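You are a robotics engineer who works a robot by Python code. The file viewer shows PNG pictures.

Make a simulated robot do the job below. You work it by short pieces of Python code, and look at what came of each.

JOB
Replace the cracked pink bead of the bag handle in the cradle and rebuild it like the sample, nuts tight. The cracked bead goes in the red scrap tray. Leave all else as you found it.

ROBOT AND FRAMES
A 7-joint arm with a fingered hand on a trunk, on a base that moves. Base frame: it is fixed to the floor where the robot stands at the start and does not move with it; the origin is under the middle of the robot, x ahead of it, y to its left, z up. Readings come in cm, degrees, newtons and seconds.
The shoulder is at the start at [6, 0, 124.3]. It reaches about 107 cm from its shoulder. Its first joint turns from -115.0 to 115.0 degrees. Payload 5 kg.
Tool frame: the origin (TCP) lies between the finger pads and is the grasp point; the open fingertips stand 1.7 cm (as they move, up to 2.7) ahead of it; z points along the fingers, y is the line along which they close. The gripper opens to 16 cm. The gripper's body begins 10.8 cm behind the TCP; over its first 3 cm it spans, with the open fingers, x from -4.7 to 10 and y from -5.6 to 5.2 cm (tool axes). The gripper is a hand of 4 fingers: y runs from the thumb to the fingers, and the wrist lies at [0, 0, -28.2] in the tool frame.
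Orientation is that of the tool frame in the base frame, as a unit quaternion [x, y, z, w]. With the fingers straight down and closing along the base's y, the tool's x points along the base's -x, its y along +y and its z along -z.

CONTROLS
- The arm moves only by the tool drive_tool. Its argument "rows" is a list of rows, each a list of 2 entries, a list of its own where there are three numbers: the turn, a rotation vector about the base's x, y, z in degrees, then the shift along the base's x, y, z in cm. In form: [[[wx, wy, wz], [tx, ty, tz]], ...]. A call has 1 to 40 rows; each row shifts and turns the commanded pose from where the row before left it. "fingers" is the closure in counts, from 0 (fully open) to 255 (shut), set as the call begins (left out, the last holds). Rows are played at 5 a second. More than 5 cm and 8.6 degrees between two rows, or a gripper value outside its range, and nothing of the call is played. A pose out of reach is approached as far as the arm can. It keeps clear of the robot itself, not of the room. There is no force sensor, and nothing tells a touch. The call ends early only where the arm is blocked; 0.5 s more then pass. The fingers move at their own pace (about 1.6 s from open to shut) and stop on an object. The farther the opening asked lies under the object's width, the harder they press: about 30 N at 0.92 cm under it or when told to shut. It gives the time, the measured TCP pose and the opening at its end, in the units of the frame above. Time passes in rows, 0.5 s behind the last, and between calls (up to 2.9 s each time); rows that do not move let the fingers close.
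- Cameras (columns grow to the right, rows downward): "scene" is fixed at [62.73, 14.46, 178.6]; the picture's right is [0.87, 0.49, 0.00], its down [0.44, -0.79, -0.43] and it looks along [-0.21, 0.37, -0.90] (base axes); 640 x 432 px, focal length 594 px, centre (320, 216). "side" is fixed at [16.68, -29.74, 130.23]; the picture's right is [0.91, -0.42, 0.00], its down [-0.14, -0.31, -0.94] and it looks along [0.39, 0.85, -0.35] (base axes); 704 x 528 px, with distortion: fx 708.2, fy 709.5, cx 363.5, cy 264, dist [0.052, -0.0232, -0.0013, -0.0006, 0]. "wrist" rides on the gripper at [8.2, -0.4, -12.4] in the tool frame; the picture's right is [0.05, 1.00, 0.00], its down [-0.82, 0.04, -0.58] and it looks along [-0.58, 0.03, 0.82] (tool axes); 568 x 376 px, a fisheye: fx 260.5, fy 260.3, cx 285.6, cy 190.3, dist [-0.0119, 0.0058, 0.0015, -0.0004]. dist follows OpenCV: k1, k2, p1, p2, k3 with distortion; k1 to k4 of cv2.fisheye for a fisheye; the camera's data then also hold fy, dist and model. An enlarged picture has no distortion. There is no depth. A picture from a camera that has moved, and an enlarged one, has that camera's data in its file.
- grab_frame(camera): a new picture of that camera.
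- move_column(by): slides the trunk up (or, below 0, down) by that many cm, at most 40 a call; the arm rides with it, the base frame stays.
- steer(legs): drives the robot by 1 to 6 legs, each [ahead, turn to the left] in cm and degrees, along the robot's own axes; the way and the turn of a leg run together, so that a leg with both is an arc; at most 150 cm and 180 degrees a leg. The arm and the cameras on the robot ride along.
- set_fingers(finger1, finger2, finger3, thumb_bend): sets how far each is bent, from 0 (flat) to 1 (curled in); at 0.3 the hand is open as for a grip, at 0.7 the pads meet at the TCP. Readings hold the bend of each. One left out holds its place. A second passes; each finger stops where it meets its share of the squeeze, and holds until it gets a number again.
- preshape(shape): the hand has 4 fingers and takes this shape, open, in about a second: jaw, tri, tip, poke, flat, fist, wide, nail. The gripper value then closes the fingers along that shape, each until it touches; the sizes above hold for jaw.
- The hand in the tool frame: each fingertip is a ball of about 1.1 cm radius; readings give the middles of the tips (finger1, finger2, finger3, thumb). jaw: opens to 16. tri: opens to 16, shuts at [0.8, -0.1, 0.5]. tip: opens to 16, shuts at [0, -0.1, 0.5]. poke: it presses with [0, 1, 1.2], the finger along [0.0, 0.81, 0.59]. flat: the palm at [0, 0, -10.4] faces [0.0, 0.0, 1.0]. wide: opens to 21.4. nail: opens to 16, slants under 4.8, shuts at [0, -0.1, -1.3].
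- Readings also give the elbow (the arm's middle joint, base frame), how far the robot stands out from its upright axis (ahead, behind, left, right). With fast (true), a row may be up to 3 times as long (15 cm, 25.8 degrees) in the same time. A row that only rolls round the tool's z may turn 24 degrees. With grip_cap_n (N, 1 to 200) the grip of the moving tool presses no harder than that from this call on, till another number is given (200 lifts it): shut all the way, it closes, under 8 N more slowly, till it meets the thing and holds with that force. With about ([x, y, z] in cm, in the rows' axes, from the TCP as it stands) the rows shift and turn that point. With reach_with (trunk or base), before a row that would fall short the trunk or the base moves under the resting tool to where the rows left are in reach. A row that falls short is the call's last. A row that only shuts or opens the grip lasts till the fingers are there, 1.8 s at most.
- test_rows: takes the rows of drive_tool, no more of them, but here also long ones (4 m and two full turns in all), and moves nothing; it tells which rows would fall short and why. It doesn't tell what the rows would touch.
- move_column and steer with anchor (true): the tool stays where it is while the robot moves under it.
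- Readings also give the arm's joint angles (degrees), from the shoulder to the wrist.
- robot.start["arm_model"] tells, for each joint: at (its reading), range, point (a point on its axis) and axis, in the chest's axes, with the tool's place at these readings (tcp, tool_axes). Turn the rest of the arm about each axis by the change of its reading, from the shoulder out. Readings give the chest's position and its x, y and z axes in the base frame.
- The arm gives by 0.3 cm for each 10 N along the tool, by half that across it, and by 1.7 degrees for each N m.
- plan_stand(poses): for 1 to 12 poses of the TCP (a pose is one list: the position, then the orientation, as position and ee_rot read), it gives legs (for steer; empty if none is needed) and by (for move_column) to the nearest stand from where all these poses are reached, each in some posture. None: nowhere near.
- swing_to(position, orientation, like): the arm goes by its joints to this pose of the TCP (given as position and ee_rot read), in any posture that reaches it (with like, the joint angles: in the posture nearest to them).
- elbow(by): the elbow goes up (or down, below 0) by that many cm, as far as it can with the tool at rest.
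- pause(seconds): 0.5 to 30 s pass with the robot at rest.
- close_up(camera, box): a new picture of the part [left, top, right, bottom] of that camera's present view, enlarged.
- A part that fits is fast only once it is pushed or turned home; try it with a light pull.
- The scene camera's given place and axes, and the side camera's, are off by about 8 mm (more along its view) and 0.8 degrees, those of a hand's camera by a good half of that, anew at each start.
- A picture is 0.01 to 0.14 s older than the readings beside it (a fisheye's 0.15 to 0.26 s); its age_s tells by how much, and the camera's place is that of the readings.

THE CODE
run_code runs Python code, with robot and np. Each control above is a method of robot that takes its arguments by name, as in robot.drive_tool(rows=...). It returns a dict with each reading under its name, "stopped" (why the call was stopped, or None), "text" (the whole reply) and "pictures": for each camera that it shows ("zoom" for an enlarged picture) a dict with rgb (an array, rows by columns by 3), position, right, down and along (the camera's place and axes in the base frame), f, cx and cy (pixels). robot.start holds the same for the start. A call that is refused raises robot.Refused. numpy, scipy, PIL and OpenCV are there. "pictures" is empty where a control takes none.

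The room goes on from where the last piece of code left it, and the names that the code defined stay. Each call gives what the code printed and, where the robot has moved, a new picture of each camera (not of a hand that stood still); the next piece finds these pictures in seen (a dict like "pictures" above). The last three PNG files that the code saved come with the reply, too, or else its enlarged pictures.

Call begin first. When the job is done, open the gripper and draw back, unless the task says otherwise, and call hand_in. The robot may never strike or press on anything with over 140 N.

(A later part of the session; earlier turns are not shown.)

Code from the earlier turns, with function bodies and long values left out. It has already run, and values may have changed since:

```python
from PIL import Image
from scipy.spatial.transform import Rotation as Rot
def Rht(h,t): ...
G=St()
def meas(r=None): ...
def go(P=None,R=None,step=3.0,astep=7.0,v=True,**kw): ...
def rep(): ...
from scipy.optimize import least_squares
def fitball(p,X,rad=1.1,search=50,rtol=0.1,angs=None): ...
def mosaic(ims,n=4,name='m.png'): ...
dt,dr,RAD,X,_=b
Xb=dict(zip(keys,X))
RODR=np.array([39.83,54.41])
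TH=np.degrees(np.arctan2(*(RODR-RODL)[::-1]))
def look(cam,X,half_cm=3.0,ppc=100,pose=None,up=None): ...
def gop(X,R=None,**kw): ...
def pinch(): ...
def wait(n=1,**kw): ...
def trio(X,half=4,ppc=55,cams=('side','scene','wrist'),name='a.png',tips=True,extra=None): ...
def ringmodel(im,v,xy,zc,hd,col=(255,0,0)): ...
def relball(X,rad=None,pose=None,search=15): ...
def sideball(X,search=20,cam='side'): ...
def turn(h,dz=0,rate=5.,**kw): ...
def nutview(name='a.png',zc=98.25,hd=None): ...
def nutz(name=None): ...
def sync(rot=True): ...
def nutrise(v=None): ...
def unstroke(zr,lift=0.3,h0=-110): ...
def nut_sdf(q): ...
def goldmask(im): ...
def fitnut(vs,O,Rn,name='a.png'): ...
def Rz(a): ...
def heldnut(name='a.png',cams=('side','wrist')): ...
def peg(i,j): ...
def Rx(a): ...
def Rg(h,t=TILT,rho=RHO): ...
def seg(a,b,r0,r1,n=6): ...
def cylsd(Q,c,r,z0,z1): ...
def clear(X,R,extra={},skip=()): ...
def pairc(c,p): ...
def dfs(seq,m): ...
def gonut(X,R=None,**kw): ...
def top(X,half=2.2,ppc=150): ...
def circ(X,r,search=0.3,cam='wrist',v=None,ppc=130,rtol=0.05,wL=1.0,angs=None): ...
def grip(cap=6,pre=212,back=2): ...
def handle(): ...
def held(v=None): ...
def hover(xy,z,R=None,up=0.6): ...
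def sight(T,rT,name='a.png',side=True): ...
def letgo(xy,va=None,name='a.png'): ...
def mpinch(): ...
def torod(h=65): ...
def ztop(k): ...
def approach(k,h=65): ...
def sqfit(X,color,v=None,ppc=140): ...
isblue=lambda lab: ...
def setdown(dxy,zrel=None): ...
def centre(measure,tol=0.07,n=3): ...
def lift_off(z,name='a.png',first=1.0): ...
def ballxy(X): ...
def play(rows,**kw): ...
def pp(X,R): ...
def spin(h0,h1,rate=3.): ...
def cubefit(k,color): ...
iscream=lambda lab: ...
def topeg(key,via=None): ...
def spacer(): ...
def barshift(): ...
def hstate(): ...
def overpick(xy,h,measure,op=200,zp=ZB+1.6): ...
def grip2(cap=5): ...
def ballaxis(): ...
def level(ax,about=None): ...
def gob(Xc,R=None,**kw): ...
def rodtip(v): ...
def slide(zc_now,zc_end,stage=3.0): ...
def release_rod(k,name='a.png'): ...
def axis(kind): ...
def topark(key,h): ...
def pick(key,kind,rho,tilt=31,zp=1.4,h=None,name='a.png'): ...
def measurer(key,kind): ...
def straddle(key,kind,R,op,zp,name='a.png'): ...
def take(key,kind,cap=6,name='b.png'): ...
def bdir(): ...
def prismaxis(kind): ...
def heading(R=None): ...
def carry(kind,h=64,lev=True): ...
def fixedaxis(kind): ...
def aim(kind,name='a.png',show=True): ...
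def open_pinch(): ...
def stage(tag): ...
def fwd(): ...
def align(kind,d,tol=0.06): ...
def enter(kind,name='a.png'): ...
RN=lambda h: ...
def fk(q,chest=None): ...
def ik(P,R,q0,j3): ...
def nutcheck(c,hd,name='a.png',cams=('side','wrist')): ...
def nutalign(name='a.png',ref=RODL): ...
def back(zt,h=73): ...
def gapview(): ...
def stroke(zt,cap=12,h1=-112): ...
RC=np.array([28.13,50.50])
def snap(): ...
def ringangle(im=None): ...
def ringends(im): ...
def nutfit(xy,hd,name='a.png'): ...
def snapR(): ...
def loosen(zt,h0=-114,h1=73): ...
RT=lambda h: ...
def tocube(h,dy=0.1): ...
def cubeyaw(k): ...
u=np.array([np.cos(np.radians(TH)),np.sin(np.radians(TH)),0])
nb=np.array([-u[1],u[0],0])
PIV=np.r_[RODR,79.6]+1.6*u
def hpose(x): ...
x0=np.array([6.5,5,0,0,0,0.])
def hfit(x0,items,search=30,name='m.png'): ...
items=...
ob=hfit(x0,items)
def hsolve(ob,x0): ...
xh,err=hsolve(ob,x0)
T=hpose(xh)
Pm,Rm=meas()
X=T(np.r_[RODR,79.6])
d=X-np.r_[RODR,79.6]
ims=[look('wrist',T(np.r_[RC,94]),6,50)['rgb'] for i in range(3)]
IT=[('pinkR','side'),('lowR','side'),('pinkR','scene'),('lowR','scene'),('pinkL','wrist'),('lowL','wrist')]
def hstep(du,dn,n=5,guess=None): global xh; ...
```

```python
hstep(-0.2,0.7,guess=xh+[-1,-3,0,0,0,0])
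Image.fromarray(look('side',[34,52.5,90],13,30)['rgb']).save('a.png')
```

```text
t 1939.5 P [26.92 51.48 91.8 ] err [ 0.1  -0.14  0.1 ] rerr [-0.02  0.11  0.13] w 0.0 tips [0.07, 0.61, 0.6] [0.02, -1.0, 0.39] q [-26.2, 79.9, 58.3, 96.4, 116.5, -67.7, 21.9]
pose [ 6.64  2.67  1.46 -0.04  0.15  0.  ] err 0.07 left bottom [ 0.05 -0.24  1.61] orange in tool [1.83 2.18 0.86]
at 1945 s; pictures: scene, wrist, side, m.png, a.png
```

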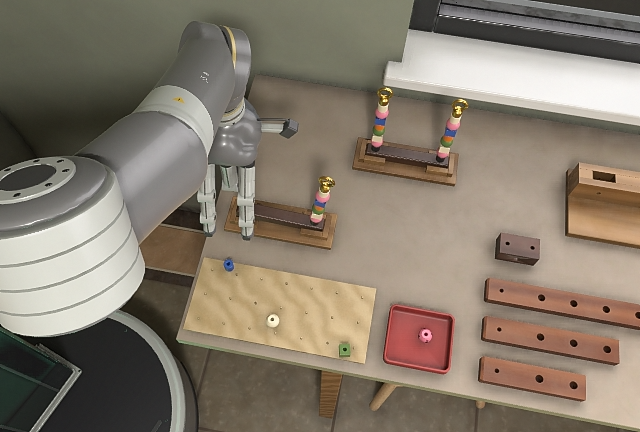

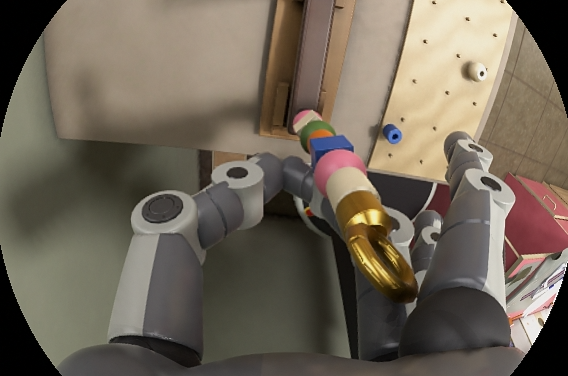

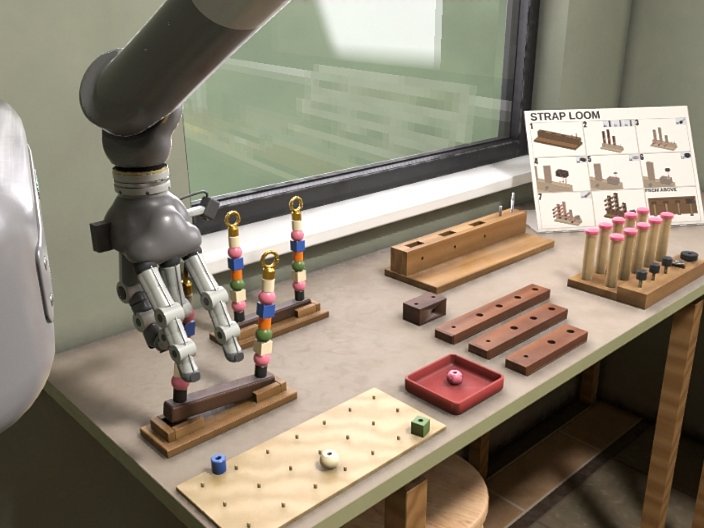

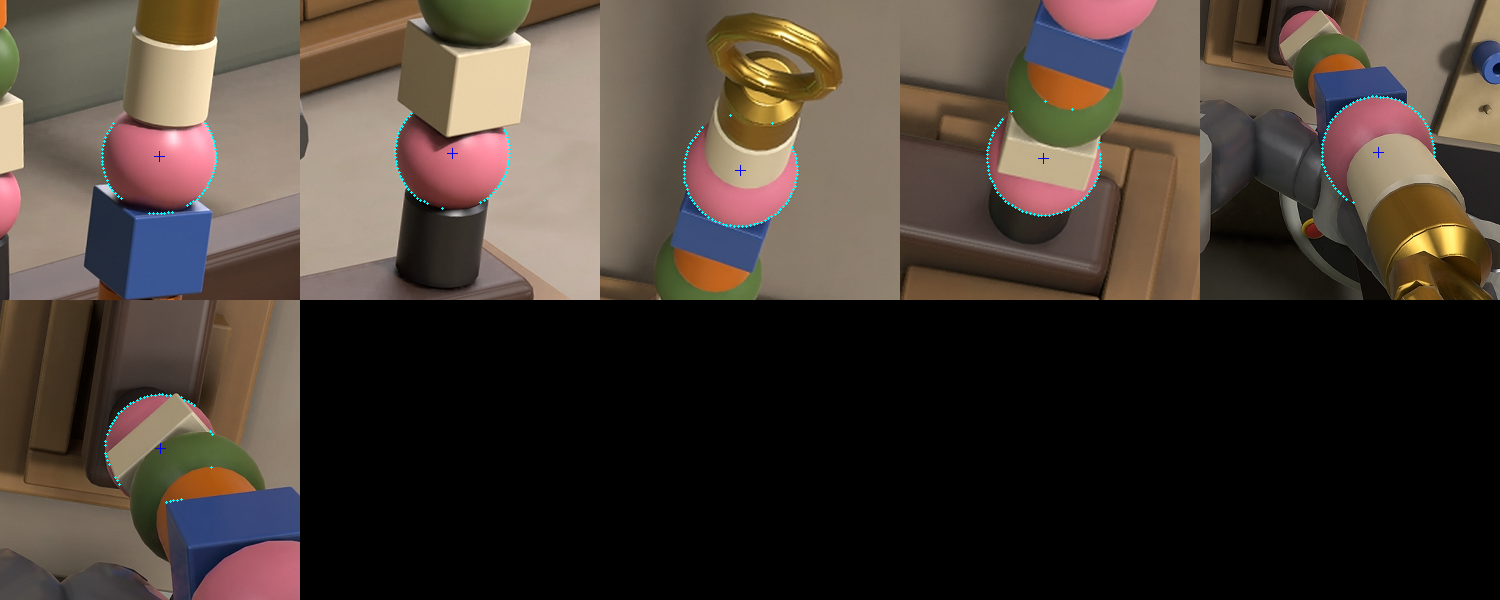

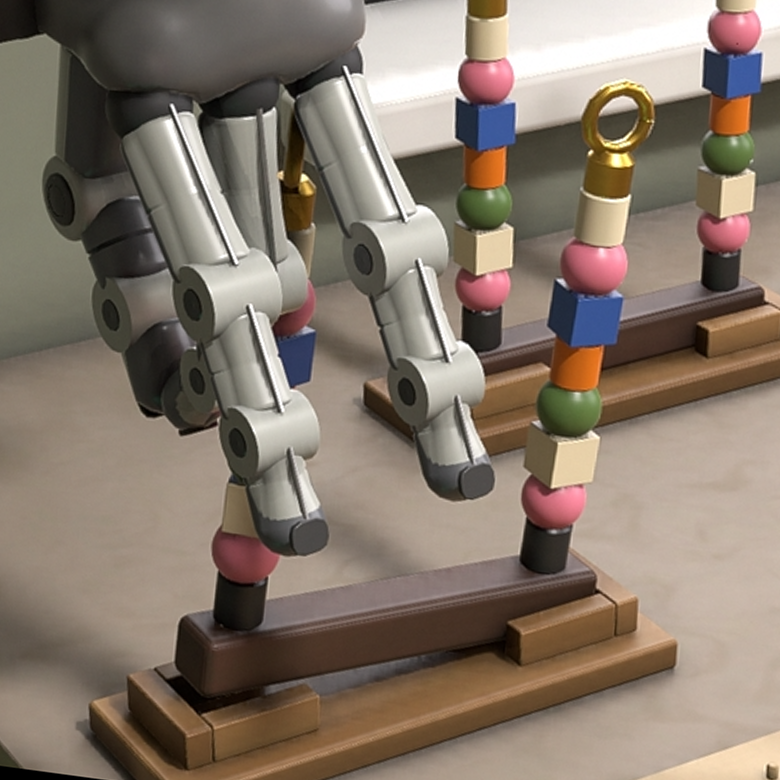

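```python
hstep(0.0,0.6,guess=xh+[-0.3,-1.5,0,0,0,0])
mosaic([look('side',[28.3,50.5,81],4,80)['rgb'],look('wrist',[28.3,50.5,81],4,80)['rgb']],2,'a.png')
```

```text
t 1949.4 P [26.57 52.09 91.77] err [-0.06 -0.1   0.07] rerr [-0.02  0.11  0.13] w 0.0 tips [-0.04, 0.7, 0.7] [0.0, -1.12, 0.49] q [-27.1, 80.1, 58.3, 95.5, 117.1, -67.9, 21.8]
pose [ 7.24  0.31  1.57 -0.18  0.05  0.01] err 0.02 left bottom [-0.07 -0.33  1.76] orange in tool [1.9  2.57 0.68]
at 1955 s; pictures: scene, wrist, side, m.png, a.png
```

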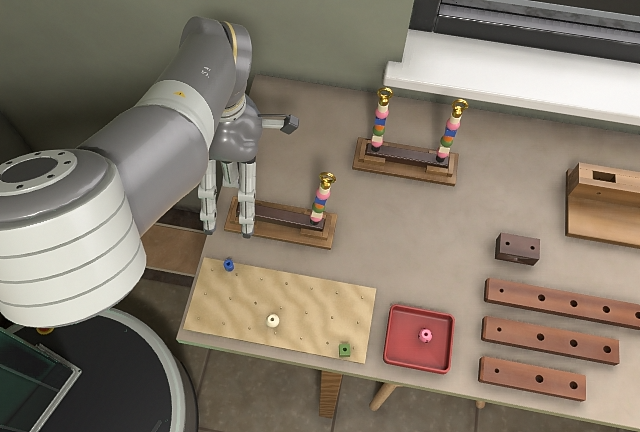

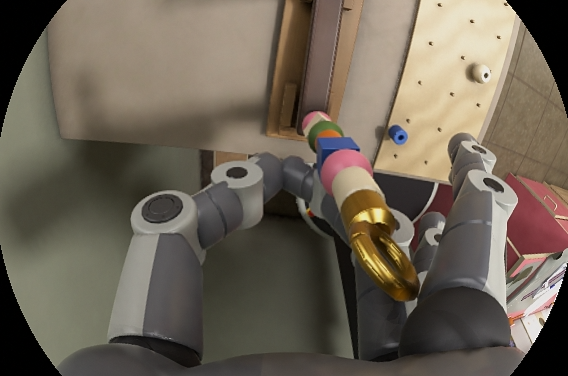

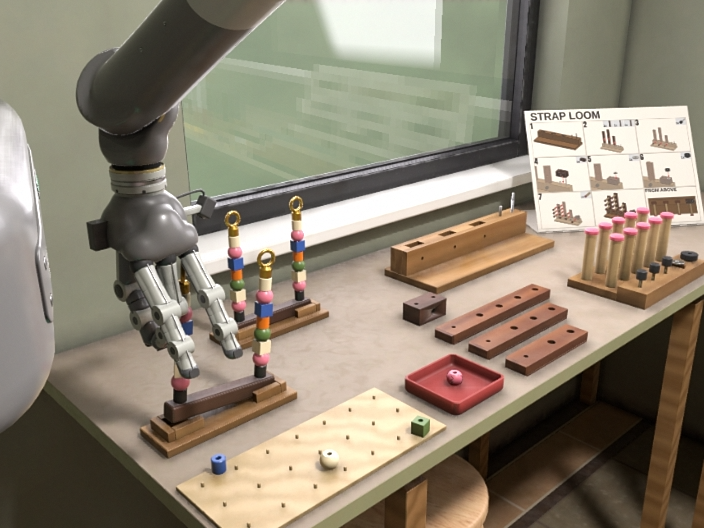

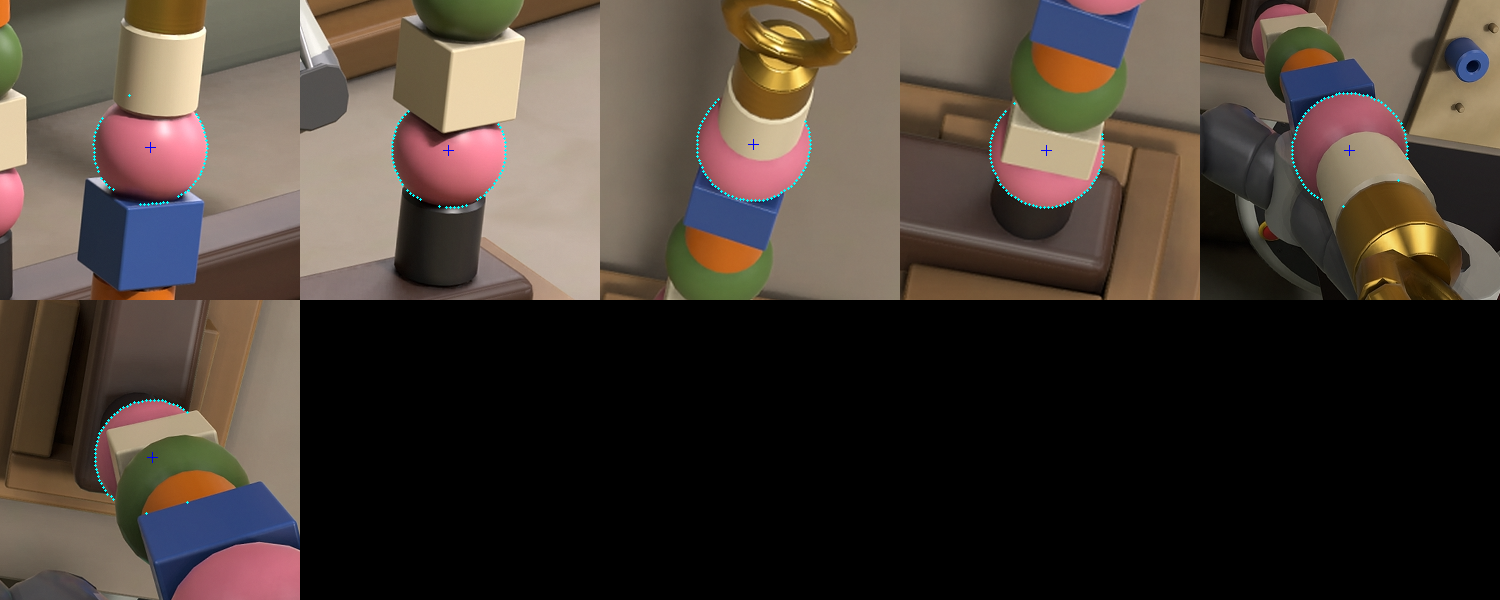

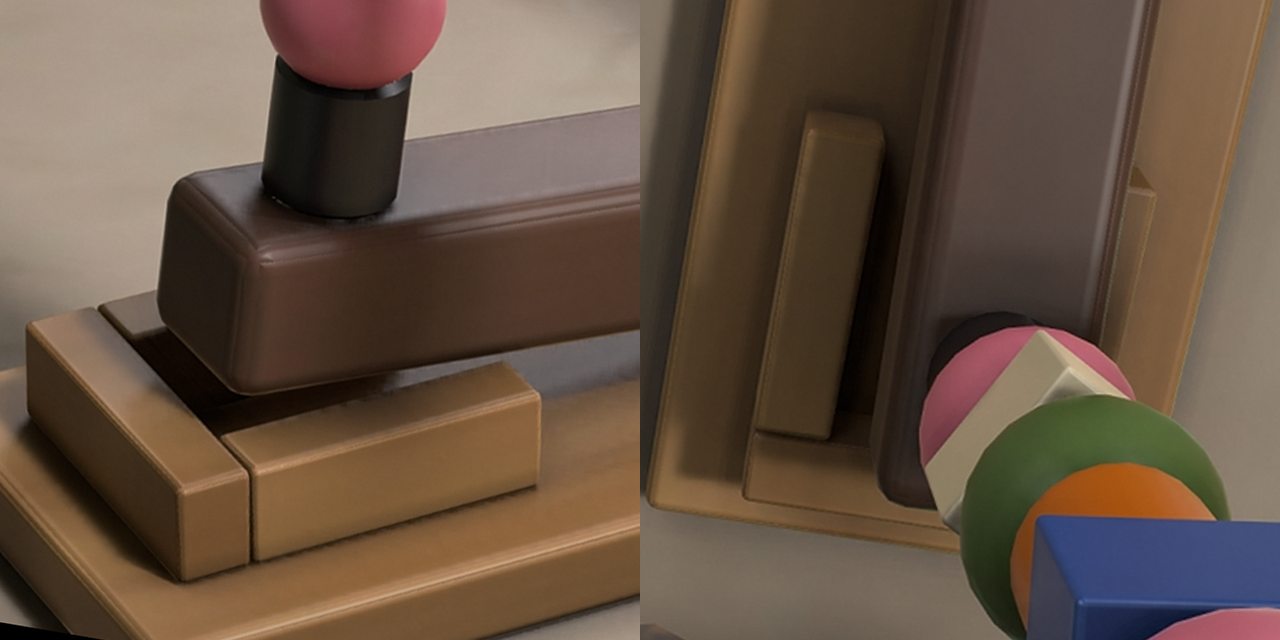

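```python
hstep(-0.1,0.35,guess=xh+[-0.3,-0.5,-0.5,0,0,0])
mosaic([look('side',[28.3,50.5,81],4,80)['rgb'],look('wrist',[28.3,50.5,81],4,80)['rgb']],2,'a.png')
```

```text
t 1959.8 P [26.6  52.47 91.64] err [ 0.18 -0.02 -0.06] rerr [0.06 0.25 0.13] w 0.0 tips [-0.04, 0.7, 0.7] [-0.05, -1.07, 0.37] q [-27.4, 80.3, 58.4, 95.0, 117.1, -67.9, 21.6]
pose [ 6.89 -0.04  1.42 -0.12  0.12 -0.03] err 0.05 left bottom [-0.02 -0.23  1.64] orange in tool [1.73 2.74 0.65]
at 1966 s; pictures: scene, wrist, side, m.png, a.png
```

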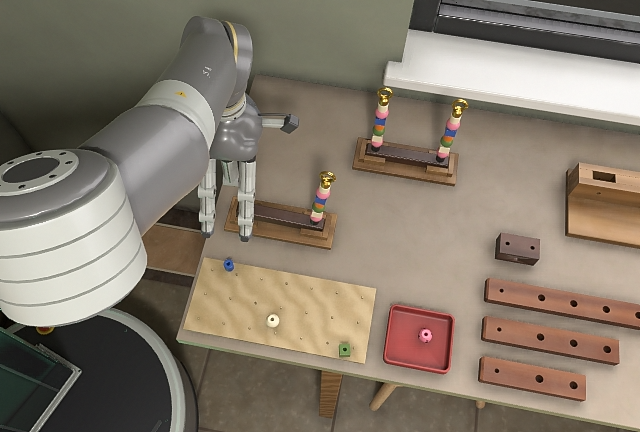

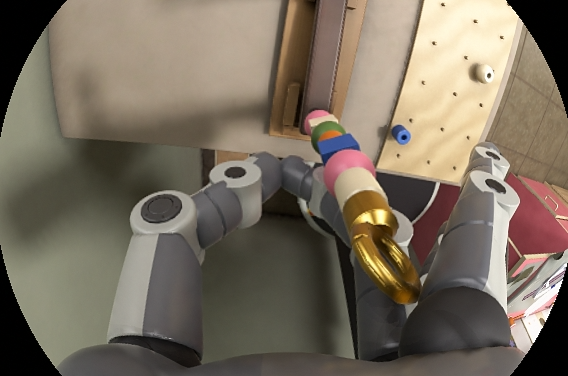

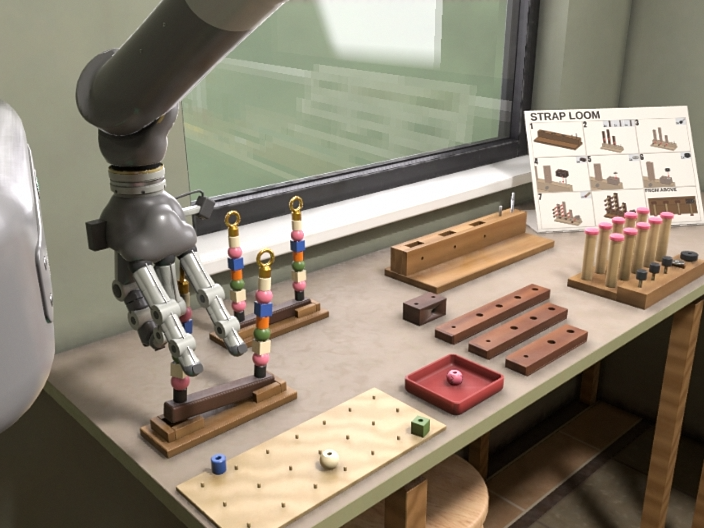

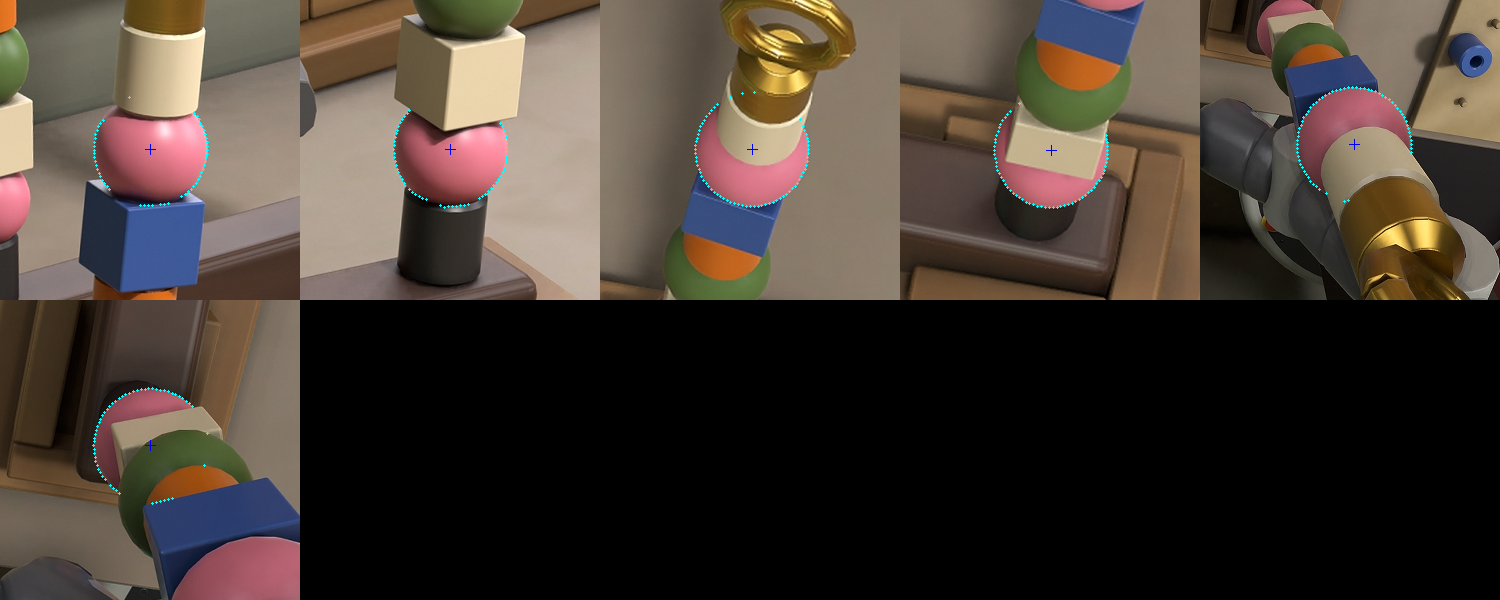

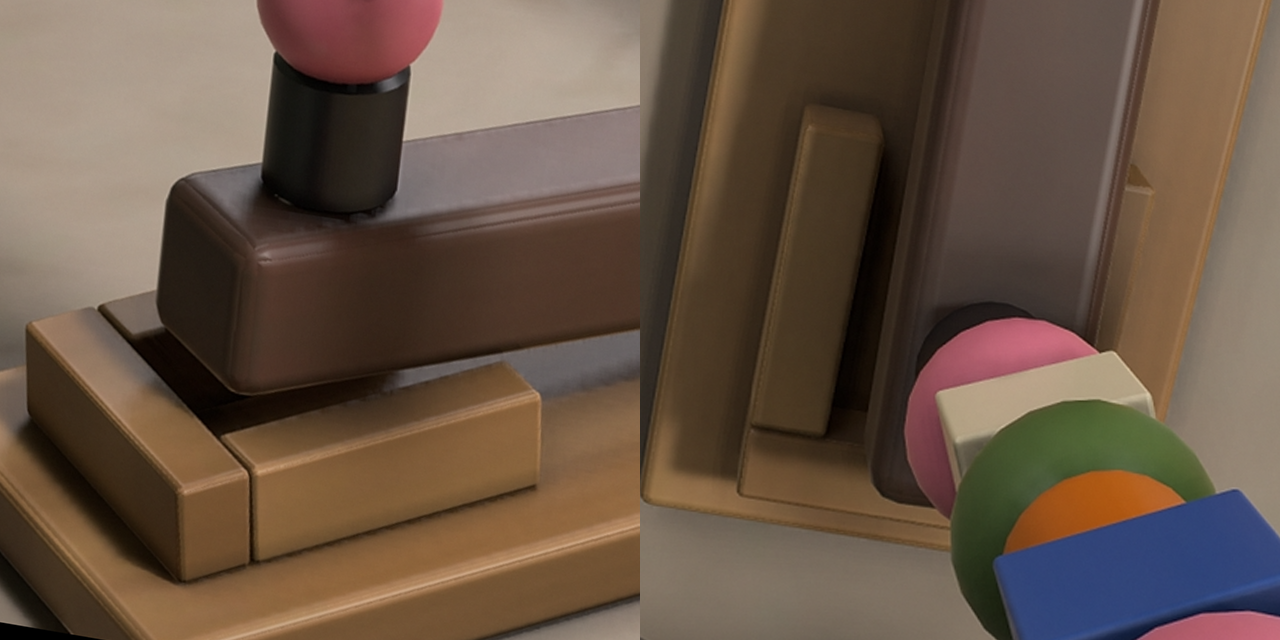

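```python
def barview(): return look('side',[28.6,50.3,80.8],3.2,100)['rgb']
b0=barview()
hstep(-0.3,0.0,guess=xh+[-0.5,0,0,0,0,0])
mosaic([b0,barview()],2,'a.png')
```

```text
t 1971.0 P [26.27 52.33 91.57] err [ 0.13 -0.07 -0.13] rerr [-0.14  0.09  0.13] w 0.0 tips [-0.02, 0.7, 0.57] [0.0, -0.82, 0.35] q [-27.7, 80.2, 58.2, 95.3, 117.0, -67.9, 22.1]
pose [ 6.65 -0.59  1.55 -0.07  0.14 -0.05] err 0.08 left bottom [ 0.02 -0.23  1.56] orange in tool [2.09 2.65 0.68]
at 1977 s; pictures: scene, wrist, side, m.png, a.png
```

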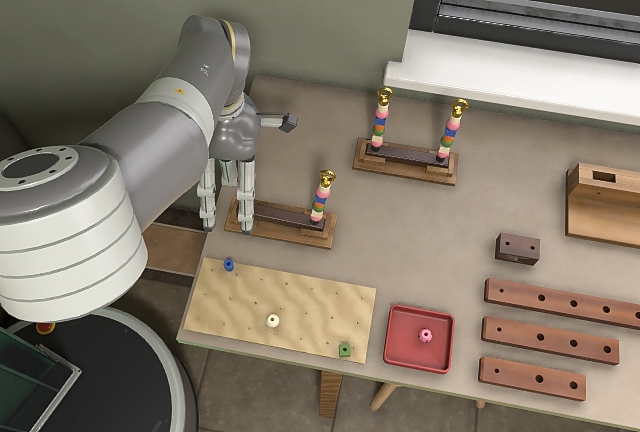

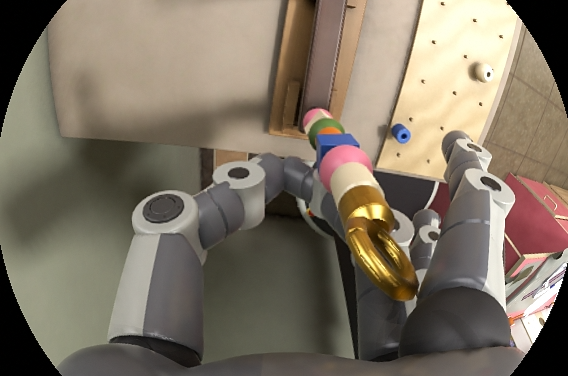

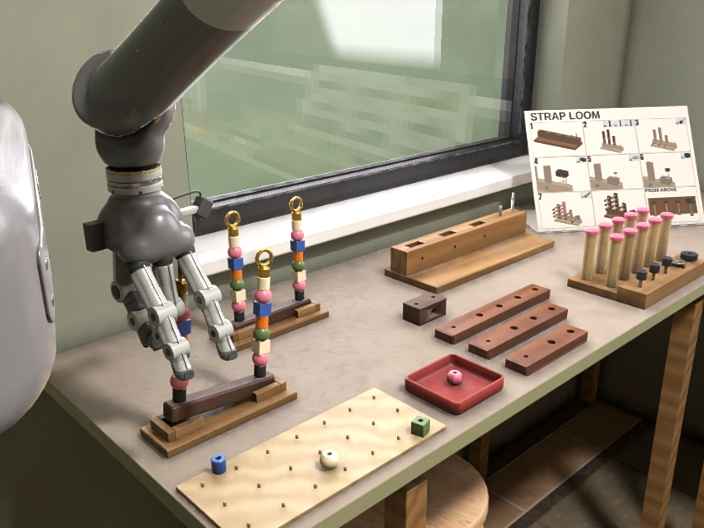

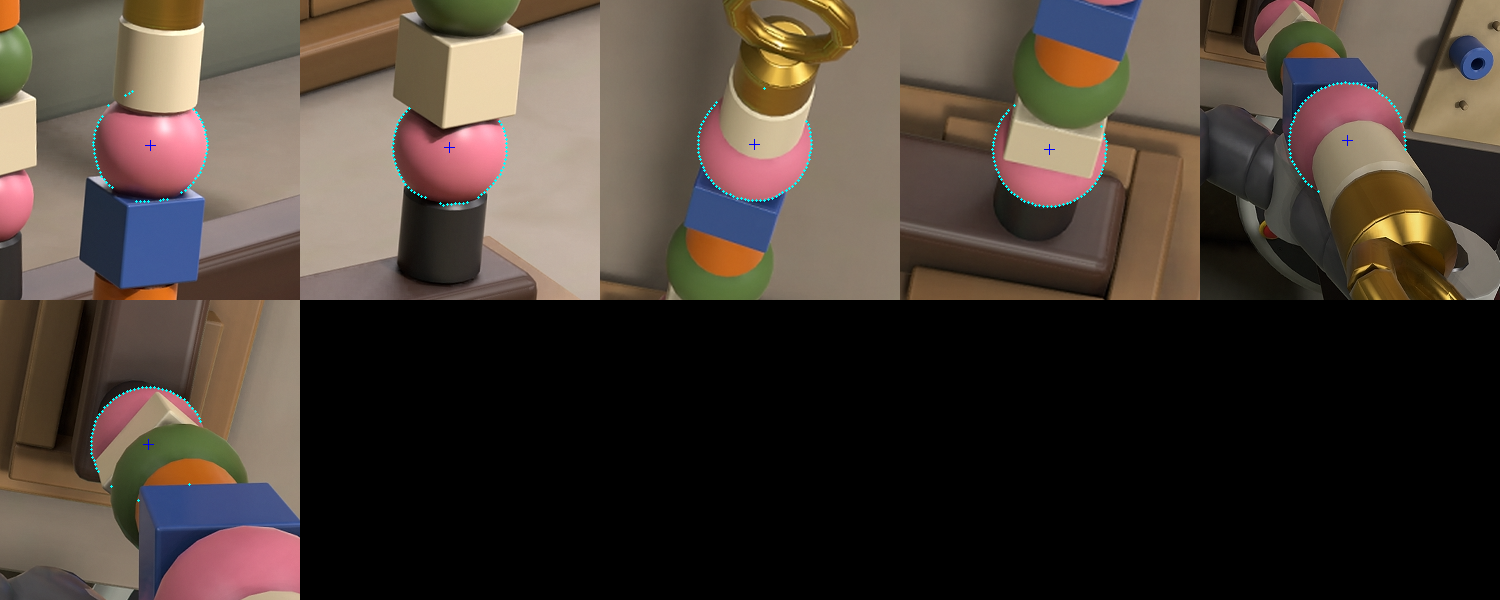

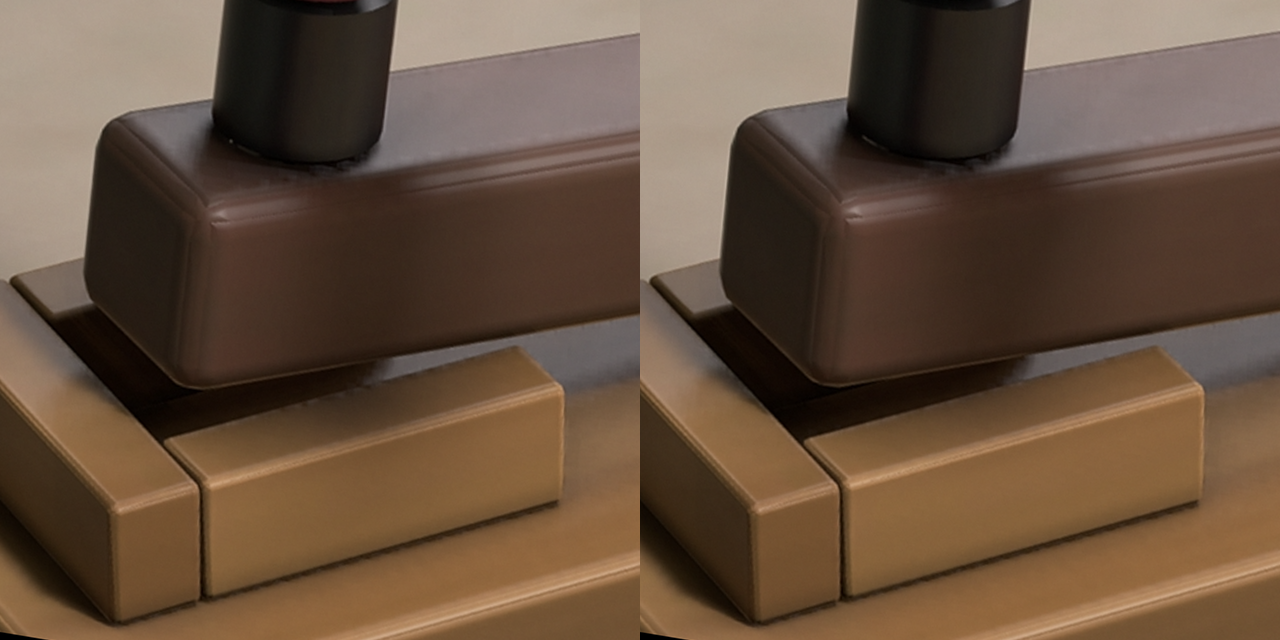

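```python
go(G.P-0.35*nb-0.1*u,step=0.15,v=False)
go(G.P+[0,0,3],step=0.5,v=False)
go(G.P+[0,0,9],step=1.2)
wait(2,fingers=182)
ob=hfit(xh,[('pinkR','side'),('lowR','side'),('pinkR','scene'),('lowR','scene'),('pinkL','side'),('lowL','side'),('pinkL','wrist')],search=35); xh,err=hsolve(ob,xh); T=hpose(xh); print(xh,err)
XR=T(np.r_[RC,98.2]); print(XR,pinch())
nutcheck(XR,72,name='a.png')
```

```text
t 1983.6 P [ 26.26  51.84 103.67] err [ 0.11 -0.19 -0.03] rerr [0.   0.   0.01] w 0.0 tips [-0.02, 0.7, 0.57] [0.0, -0.82, 0.35] q [-23.7, 68.7, 65.4, 100.7, 129.5, -74.6, 22.0]
[ 7.03 -0.84  1.54 -0.16  0.09 -0.03] 0.10524916399723505
[30.22 51.24 99.73] [ 26.09  52.17 103.23]
at 1985 s; pictures: scene, wrist, side, m.png, a.png
```

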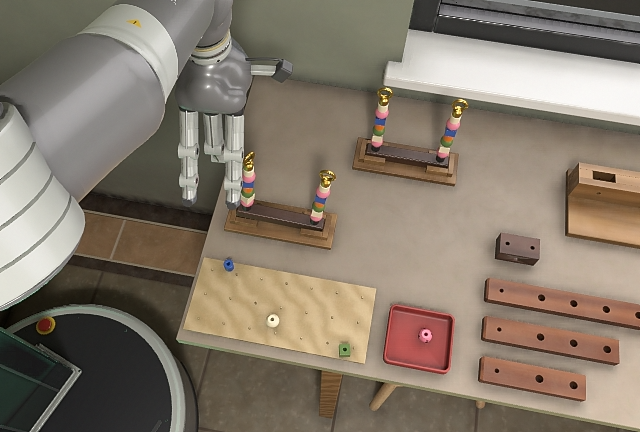

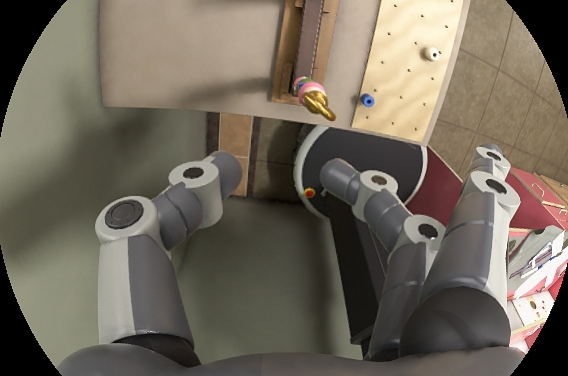

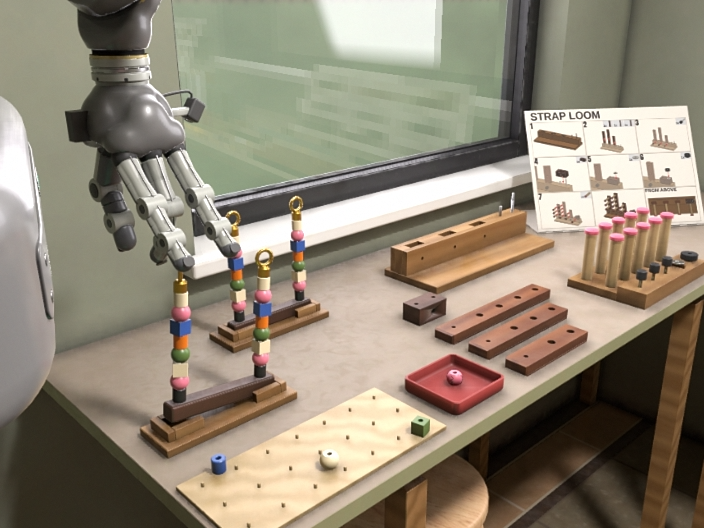

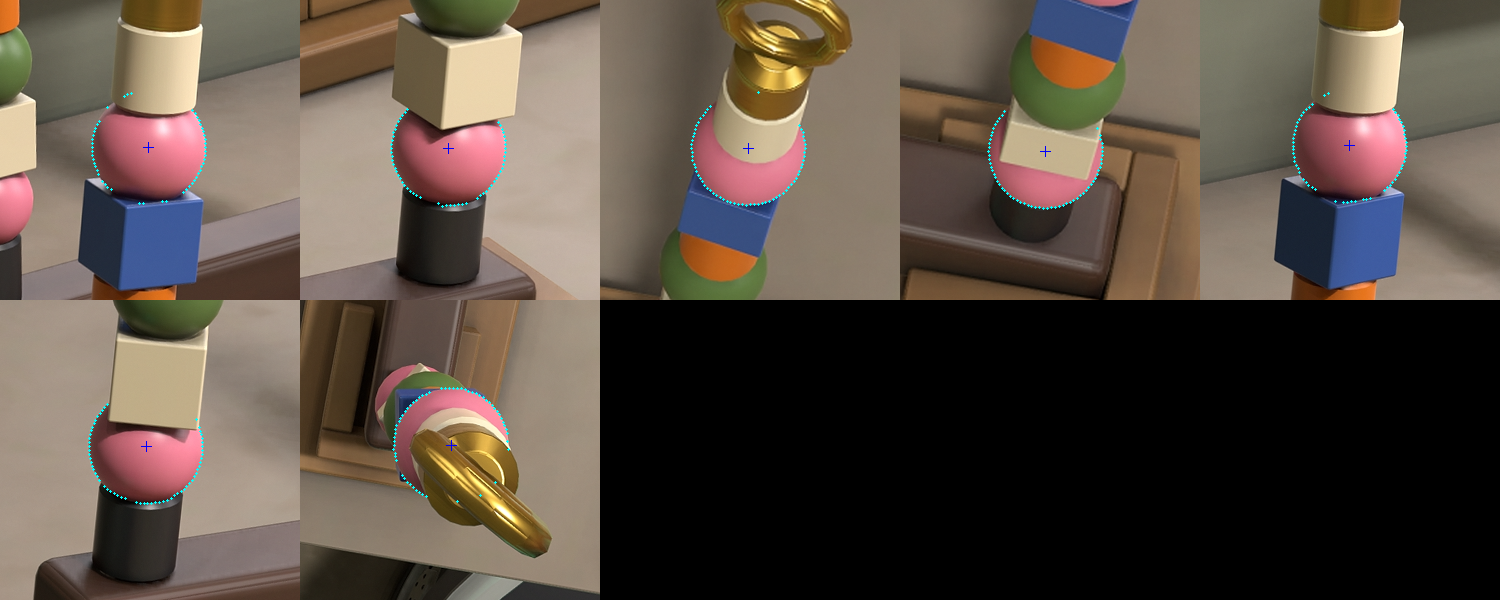

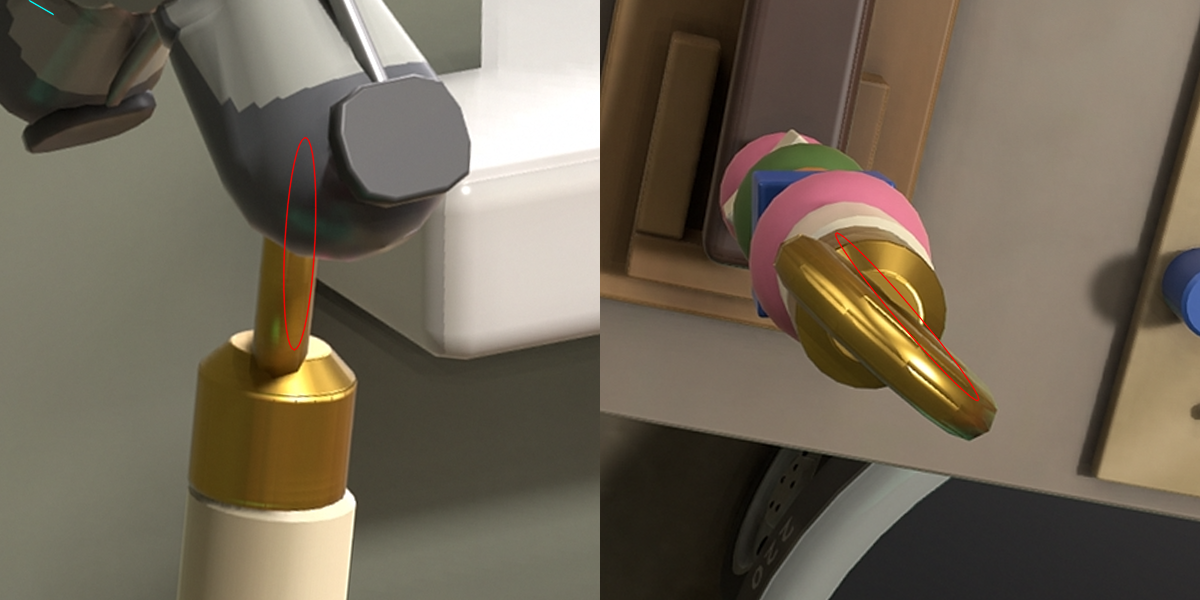

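```python
sync(); XR=np.array([30.07,51.33,99.7])
gop([*XR[:2],103.3],Rht(74,0),step=1.0); G.h=74
sync(); gop([*XR[:2],101.5],Rht(74,0),step=0.6)
nutcheck(XR,77,name='a.png')
```

```text
t 1987.2 P [ 30.21  51.34 103.71] err [-0.    0.05 -0.06] rerr [-0.23  0.11  0.31] w 4.43 tips [0.0, 3.25, 0.66] [0.02, -3.49, 0.44] q [-17.3, 77.9, 74.2, 98.5, 125.6, -86.9, -26.4]
t 1988.3 P [ 30.27  51.32 101.78] err [ 0.06  0.03 -0.19] rerr [-0.32  0.05  0.06] w 4.43 tips [0.0, 3.25, 0.66] [0.02, -3.49, 0.44] q [-17.8, 79.3, 72.8, 98.1, 123.6, -85.4, -26.5]
at 1988 s; pictures: scene, wrist, side, a.png
```

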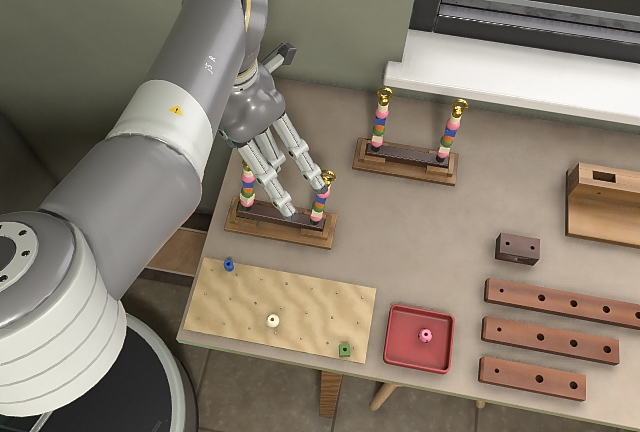

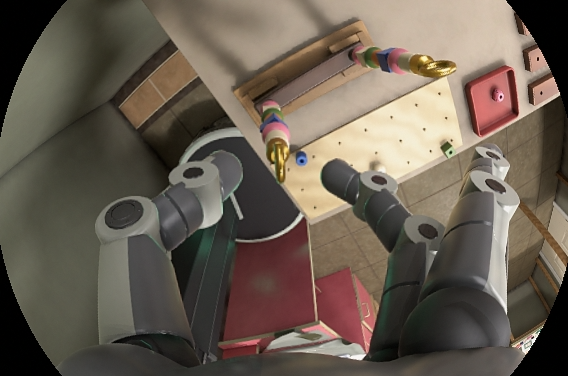

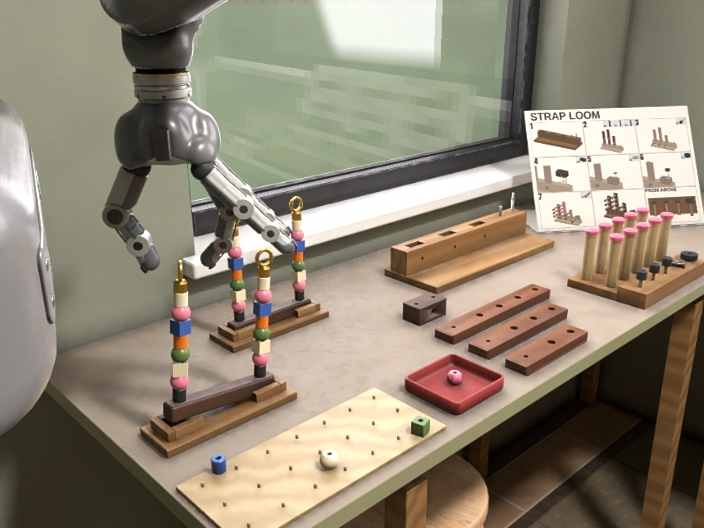

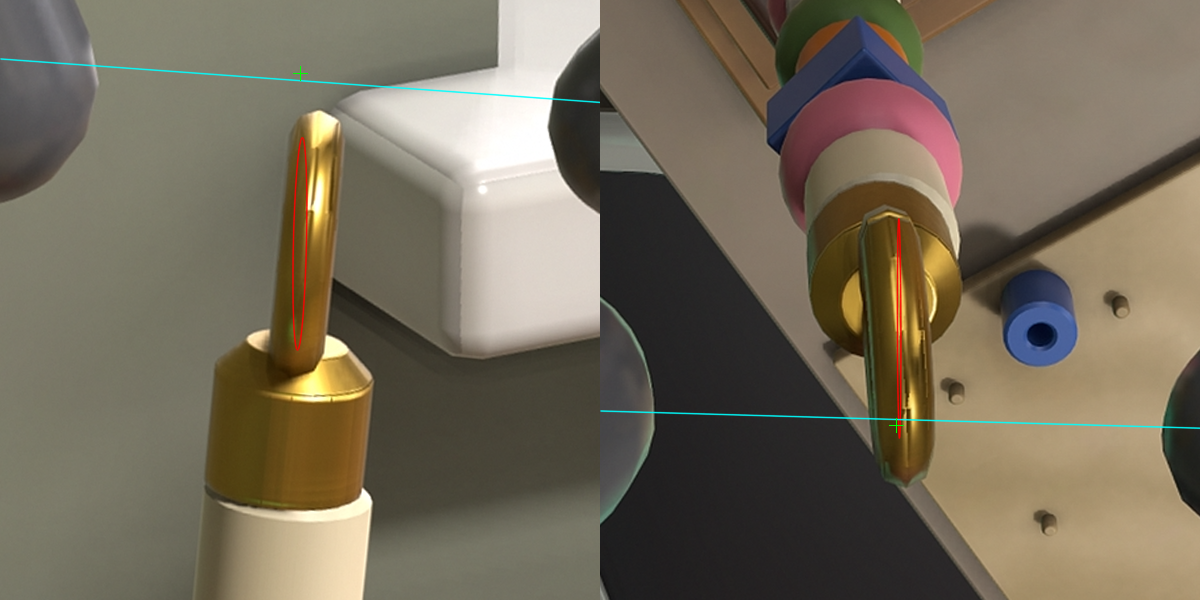

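```python
def hrot(x): return Rot.from_rotvec(x[0]*nb+x[1]*u+x[2]*np.array([0,0,1.]),degrees=True).as_matrix()
XR=np.array([30.12,51.33,99.7]); xs=np.array([7.0,-0.9,1.55,-0.14,0.1,-0.03]); print(hpose(xs)(np.r_[RC,98.2]))
RG=hrot(xs)@Rht(74,0)
sync(); gop(XR+[0,0,1.5],RG,step=0.5,astep=2,v=False); sync(); gop(XR+[0,0,0.05],RG,step=0.4); wait(2,fingers=215)
print(mpinch()-XR)
nutcheck(XR,79,name='a.png')
```

```text
[30.22 51.27 99.73]
t 1990.4 P [ 30.43  51.2  100.16] err [ 0.11 -0.12 -0.04] rerr [-0.21 -0.08 -0.19] w 4.43 tips [0.0, 3.25, 0.66] [0.02, -3.49, 0.44] q [-18.4, 82.7, 72.7, 91.9, 130.2, -88.0, -33.6]
[ 0.06 -0.11  0.01]
at 1992 s; pictures: scene, wrist, side, a.png
```

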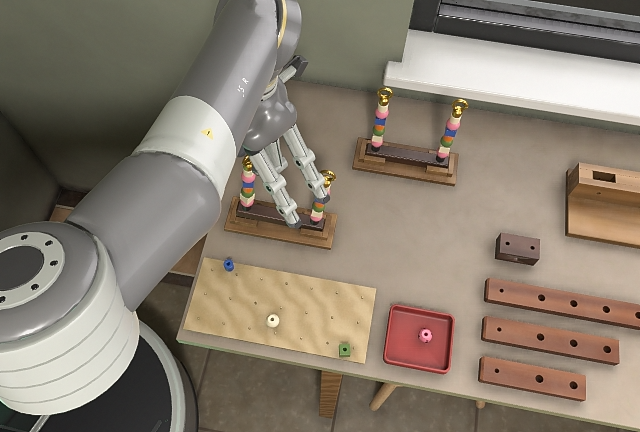

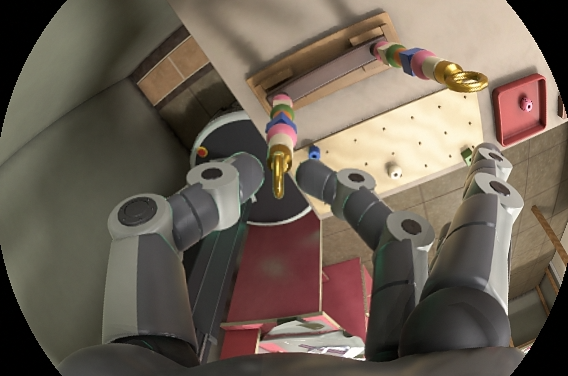

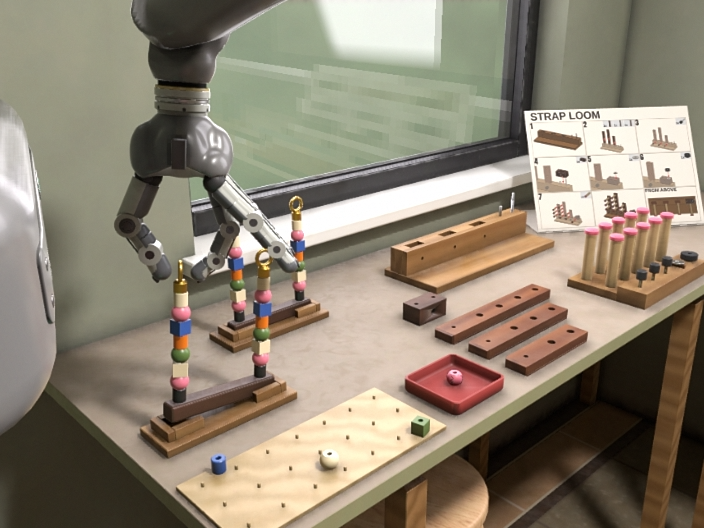

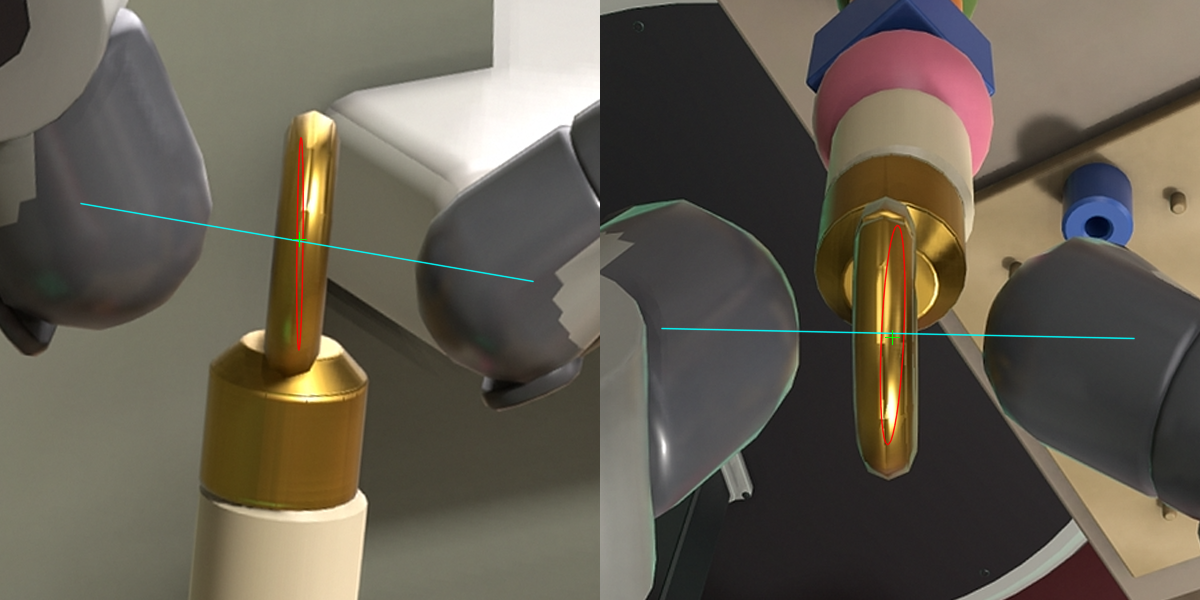

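```python
IT2=[('pinkR','side'),('lowR','side'),('lowR','scene'),('pinkL','side'),('lowL','side'),('pinkL','wrist'),('lowR','wrist')]
def hnow(guess):
    global xh
    ob=hfit(np.array(guess,float),IT2,search=30); xh,err=hsolve(ob,np.array(guess,float)); T=hpose(xh)
    d=T(np.r_[RC,79.6])-np.r_[RC,79.6]; e=T(np.r_[RODR,79.6])-np.r_[RODR,79.6]
    print('pose',np.round(xh,2),'err',round(err,2),'left bottom',np.round([d@u,d@nb,d[2]],2),'right bottom',np.round([e@u,e@nb,e[2]],2))
wait(1,fingers=228); wait(4,fingers=255,grip_cap_n=12); rep()
OFFS=pinch()-hpose(xs)(np.r_[RC,98.2]); print(OFFS)
def hto(x,step=0.15):
    gop(hpose(x)(np.r_[RC,98.2])+OFFS,hrot(x)@Rht(74,0),step=step,astep=0.5)
hnow(xs)
x1=np.array([7.6,0,-0.3,-0.1,0.05,0]); hto(x1); hnow(x1)
mosaic([barview(),look('wrist',[28.6,50.5,81],3.2,100)['rgb']],2,'a.png')
```

```text
t 1994.9 P [ 30.28  51.13 100.29] err [-0.04 -0.19  0.09] rerr [-0.16 -0.33 -0.19] w 0.01 tips [-0.01, 0.53, 0.48] [0.03, -1.19, 0.3] q [-18.5, 82.6, 72.6, 92.0, 130.0, -88.0, -33.4]
[-0.1   0.06  0.02]
pose [ 6.56 -0.17 -0.23 -0.18 -0.01 -0.01] err 0.05 left bottom [-0.09  0.04  1.58] right bottom [-0.17 -0.01  0.17]
t 1996.4 P [ 30.55  51.26 100.3 ] err [ 0.01 -0.18 -0.05] rerr [-0.15  0.04  0.09] w 0.01 tips [0.02, 0.53, 0.45] [0.03, -1.19, 0.3] q [-17.8, 82.8, 72.9, 91.8, 130.4, -87.1, -33.2]
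pose [ 7.09  0.41 -1.27 -0.21 -0.06  0.02] err 0.04 left bottom [-0.1   0.24  1.74] right bottom [-0.2  -0.02  0.22]
at 1996 s; pictures: scene, wrist, side, m.png, a.png
```

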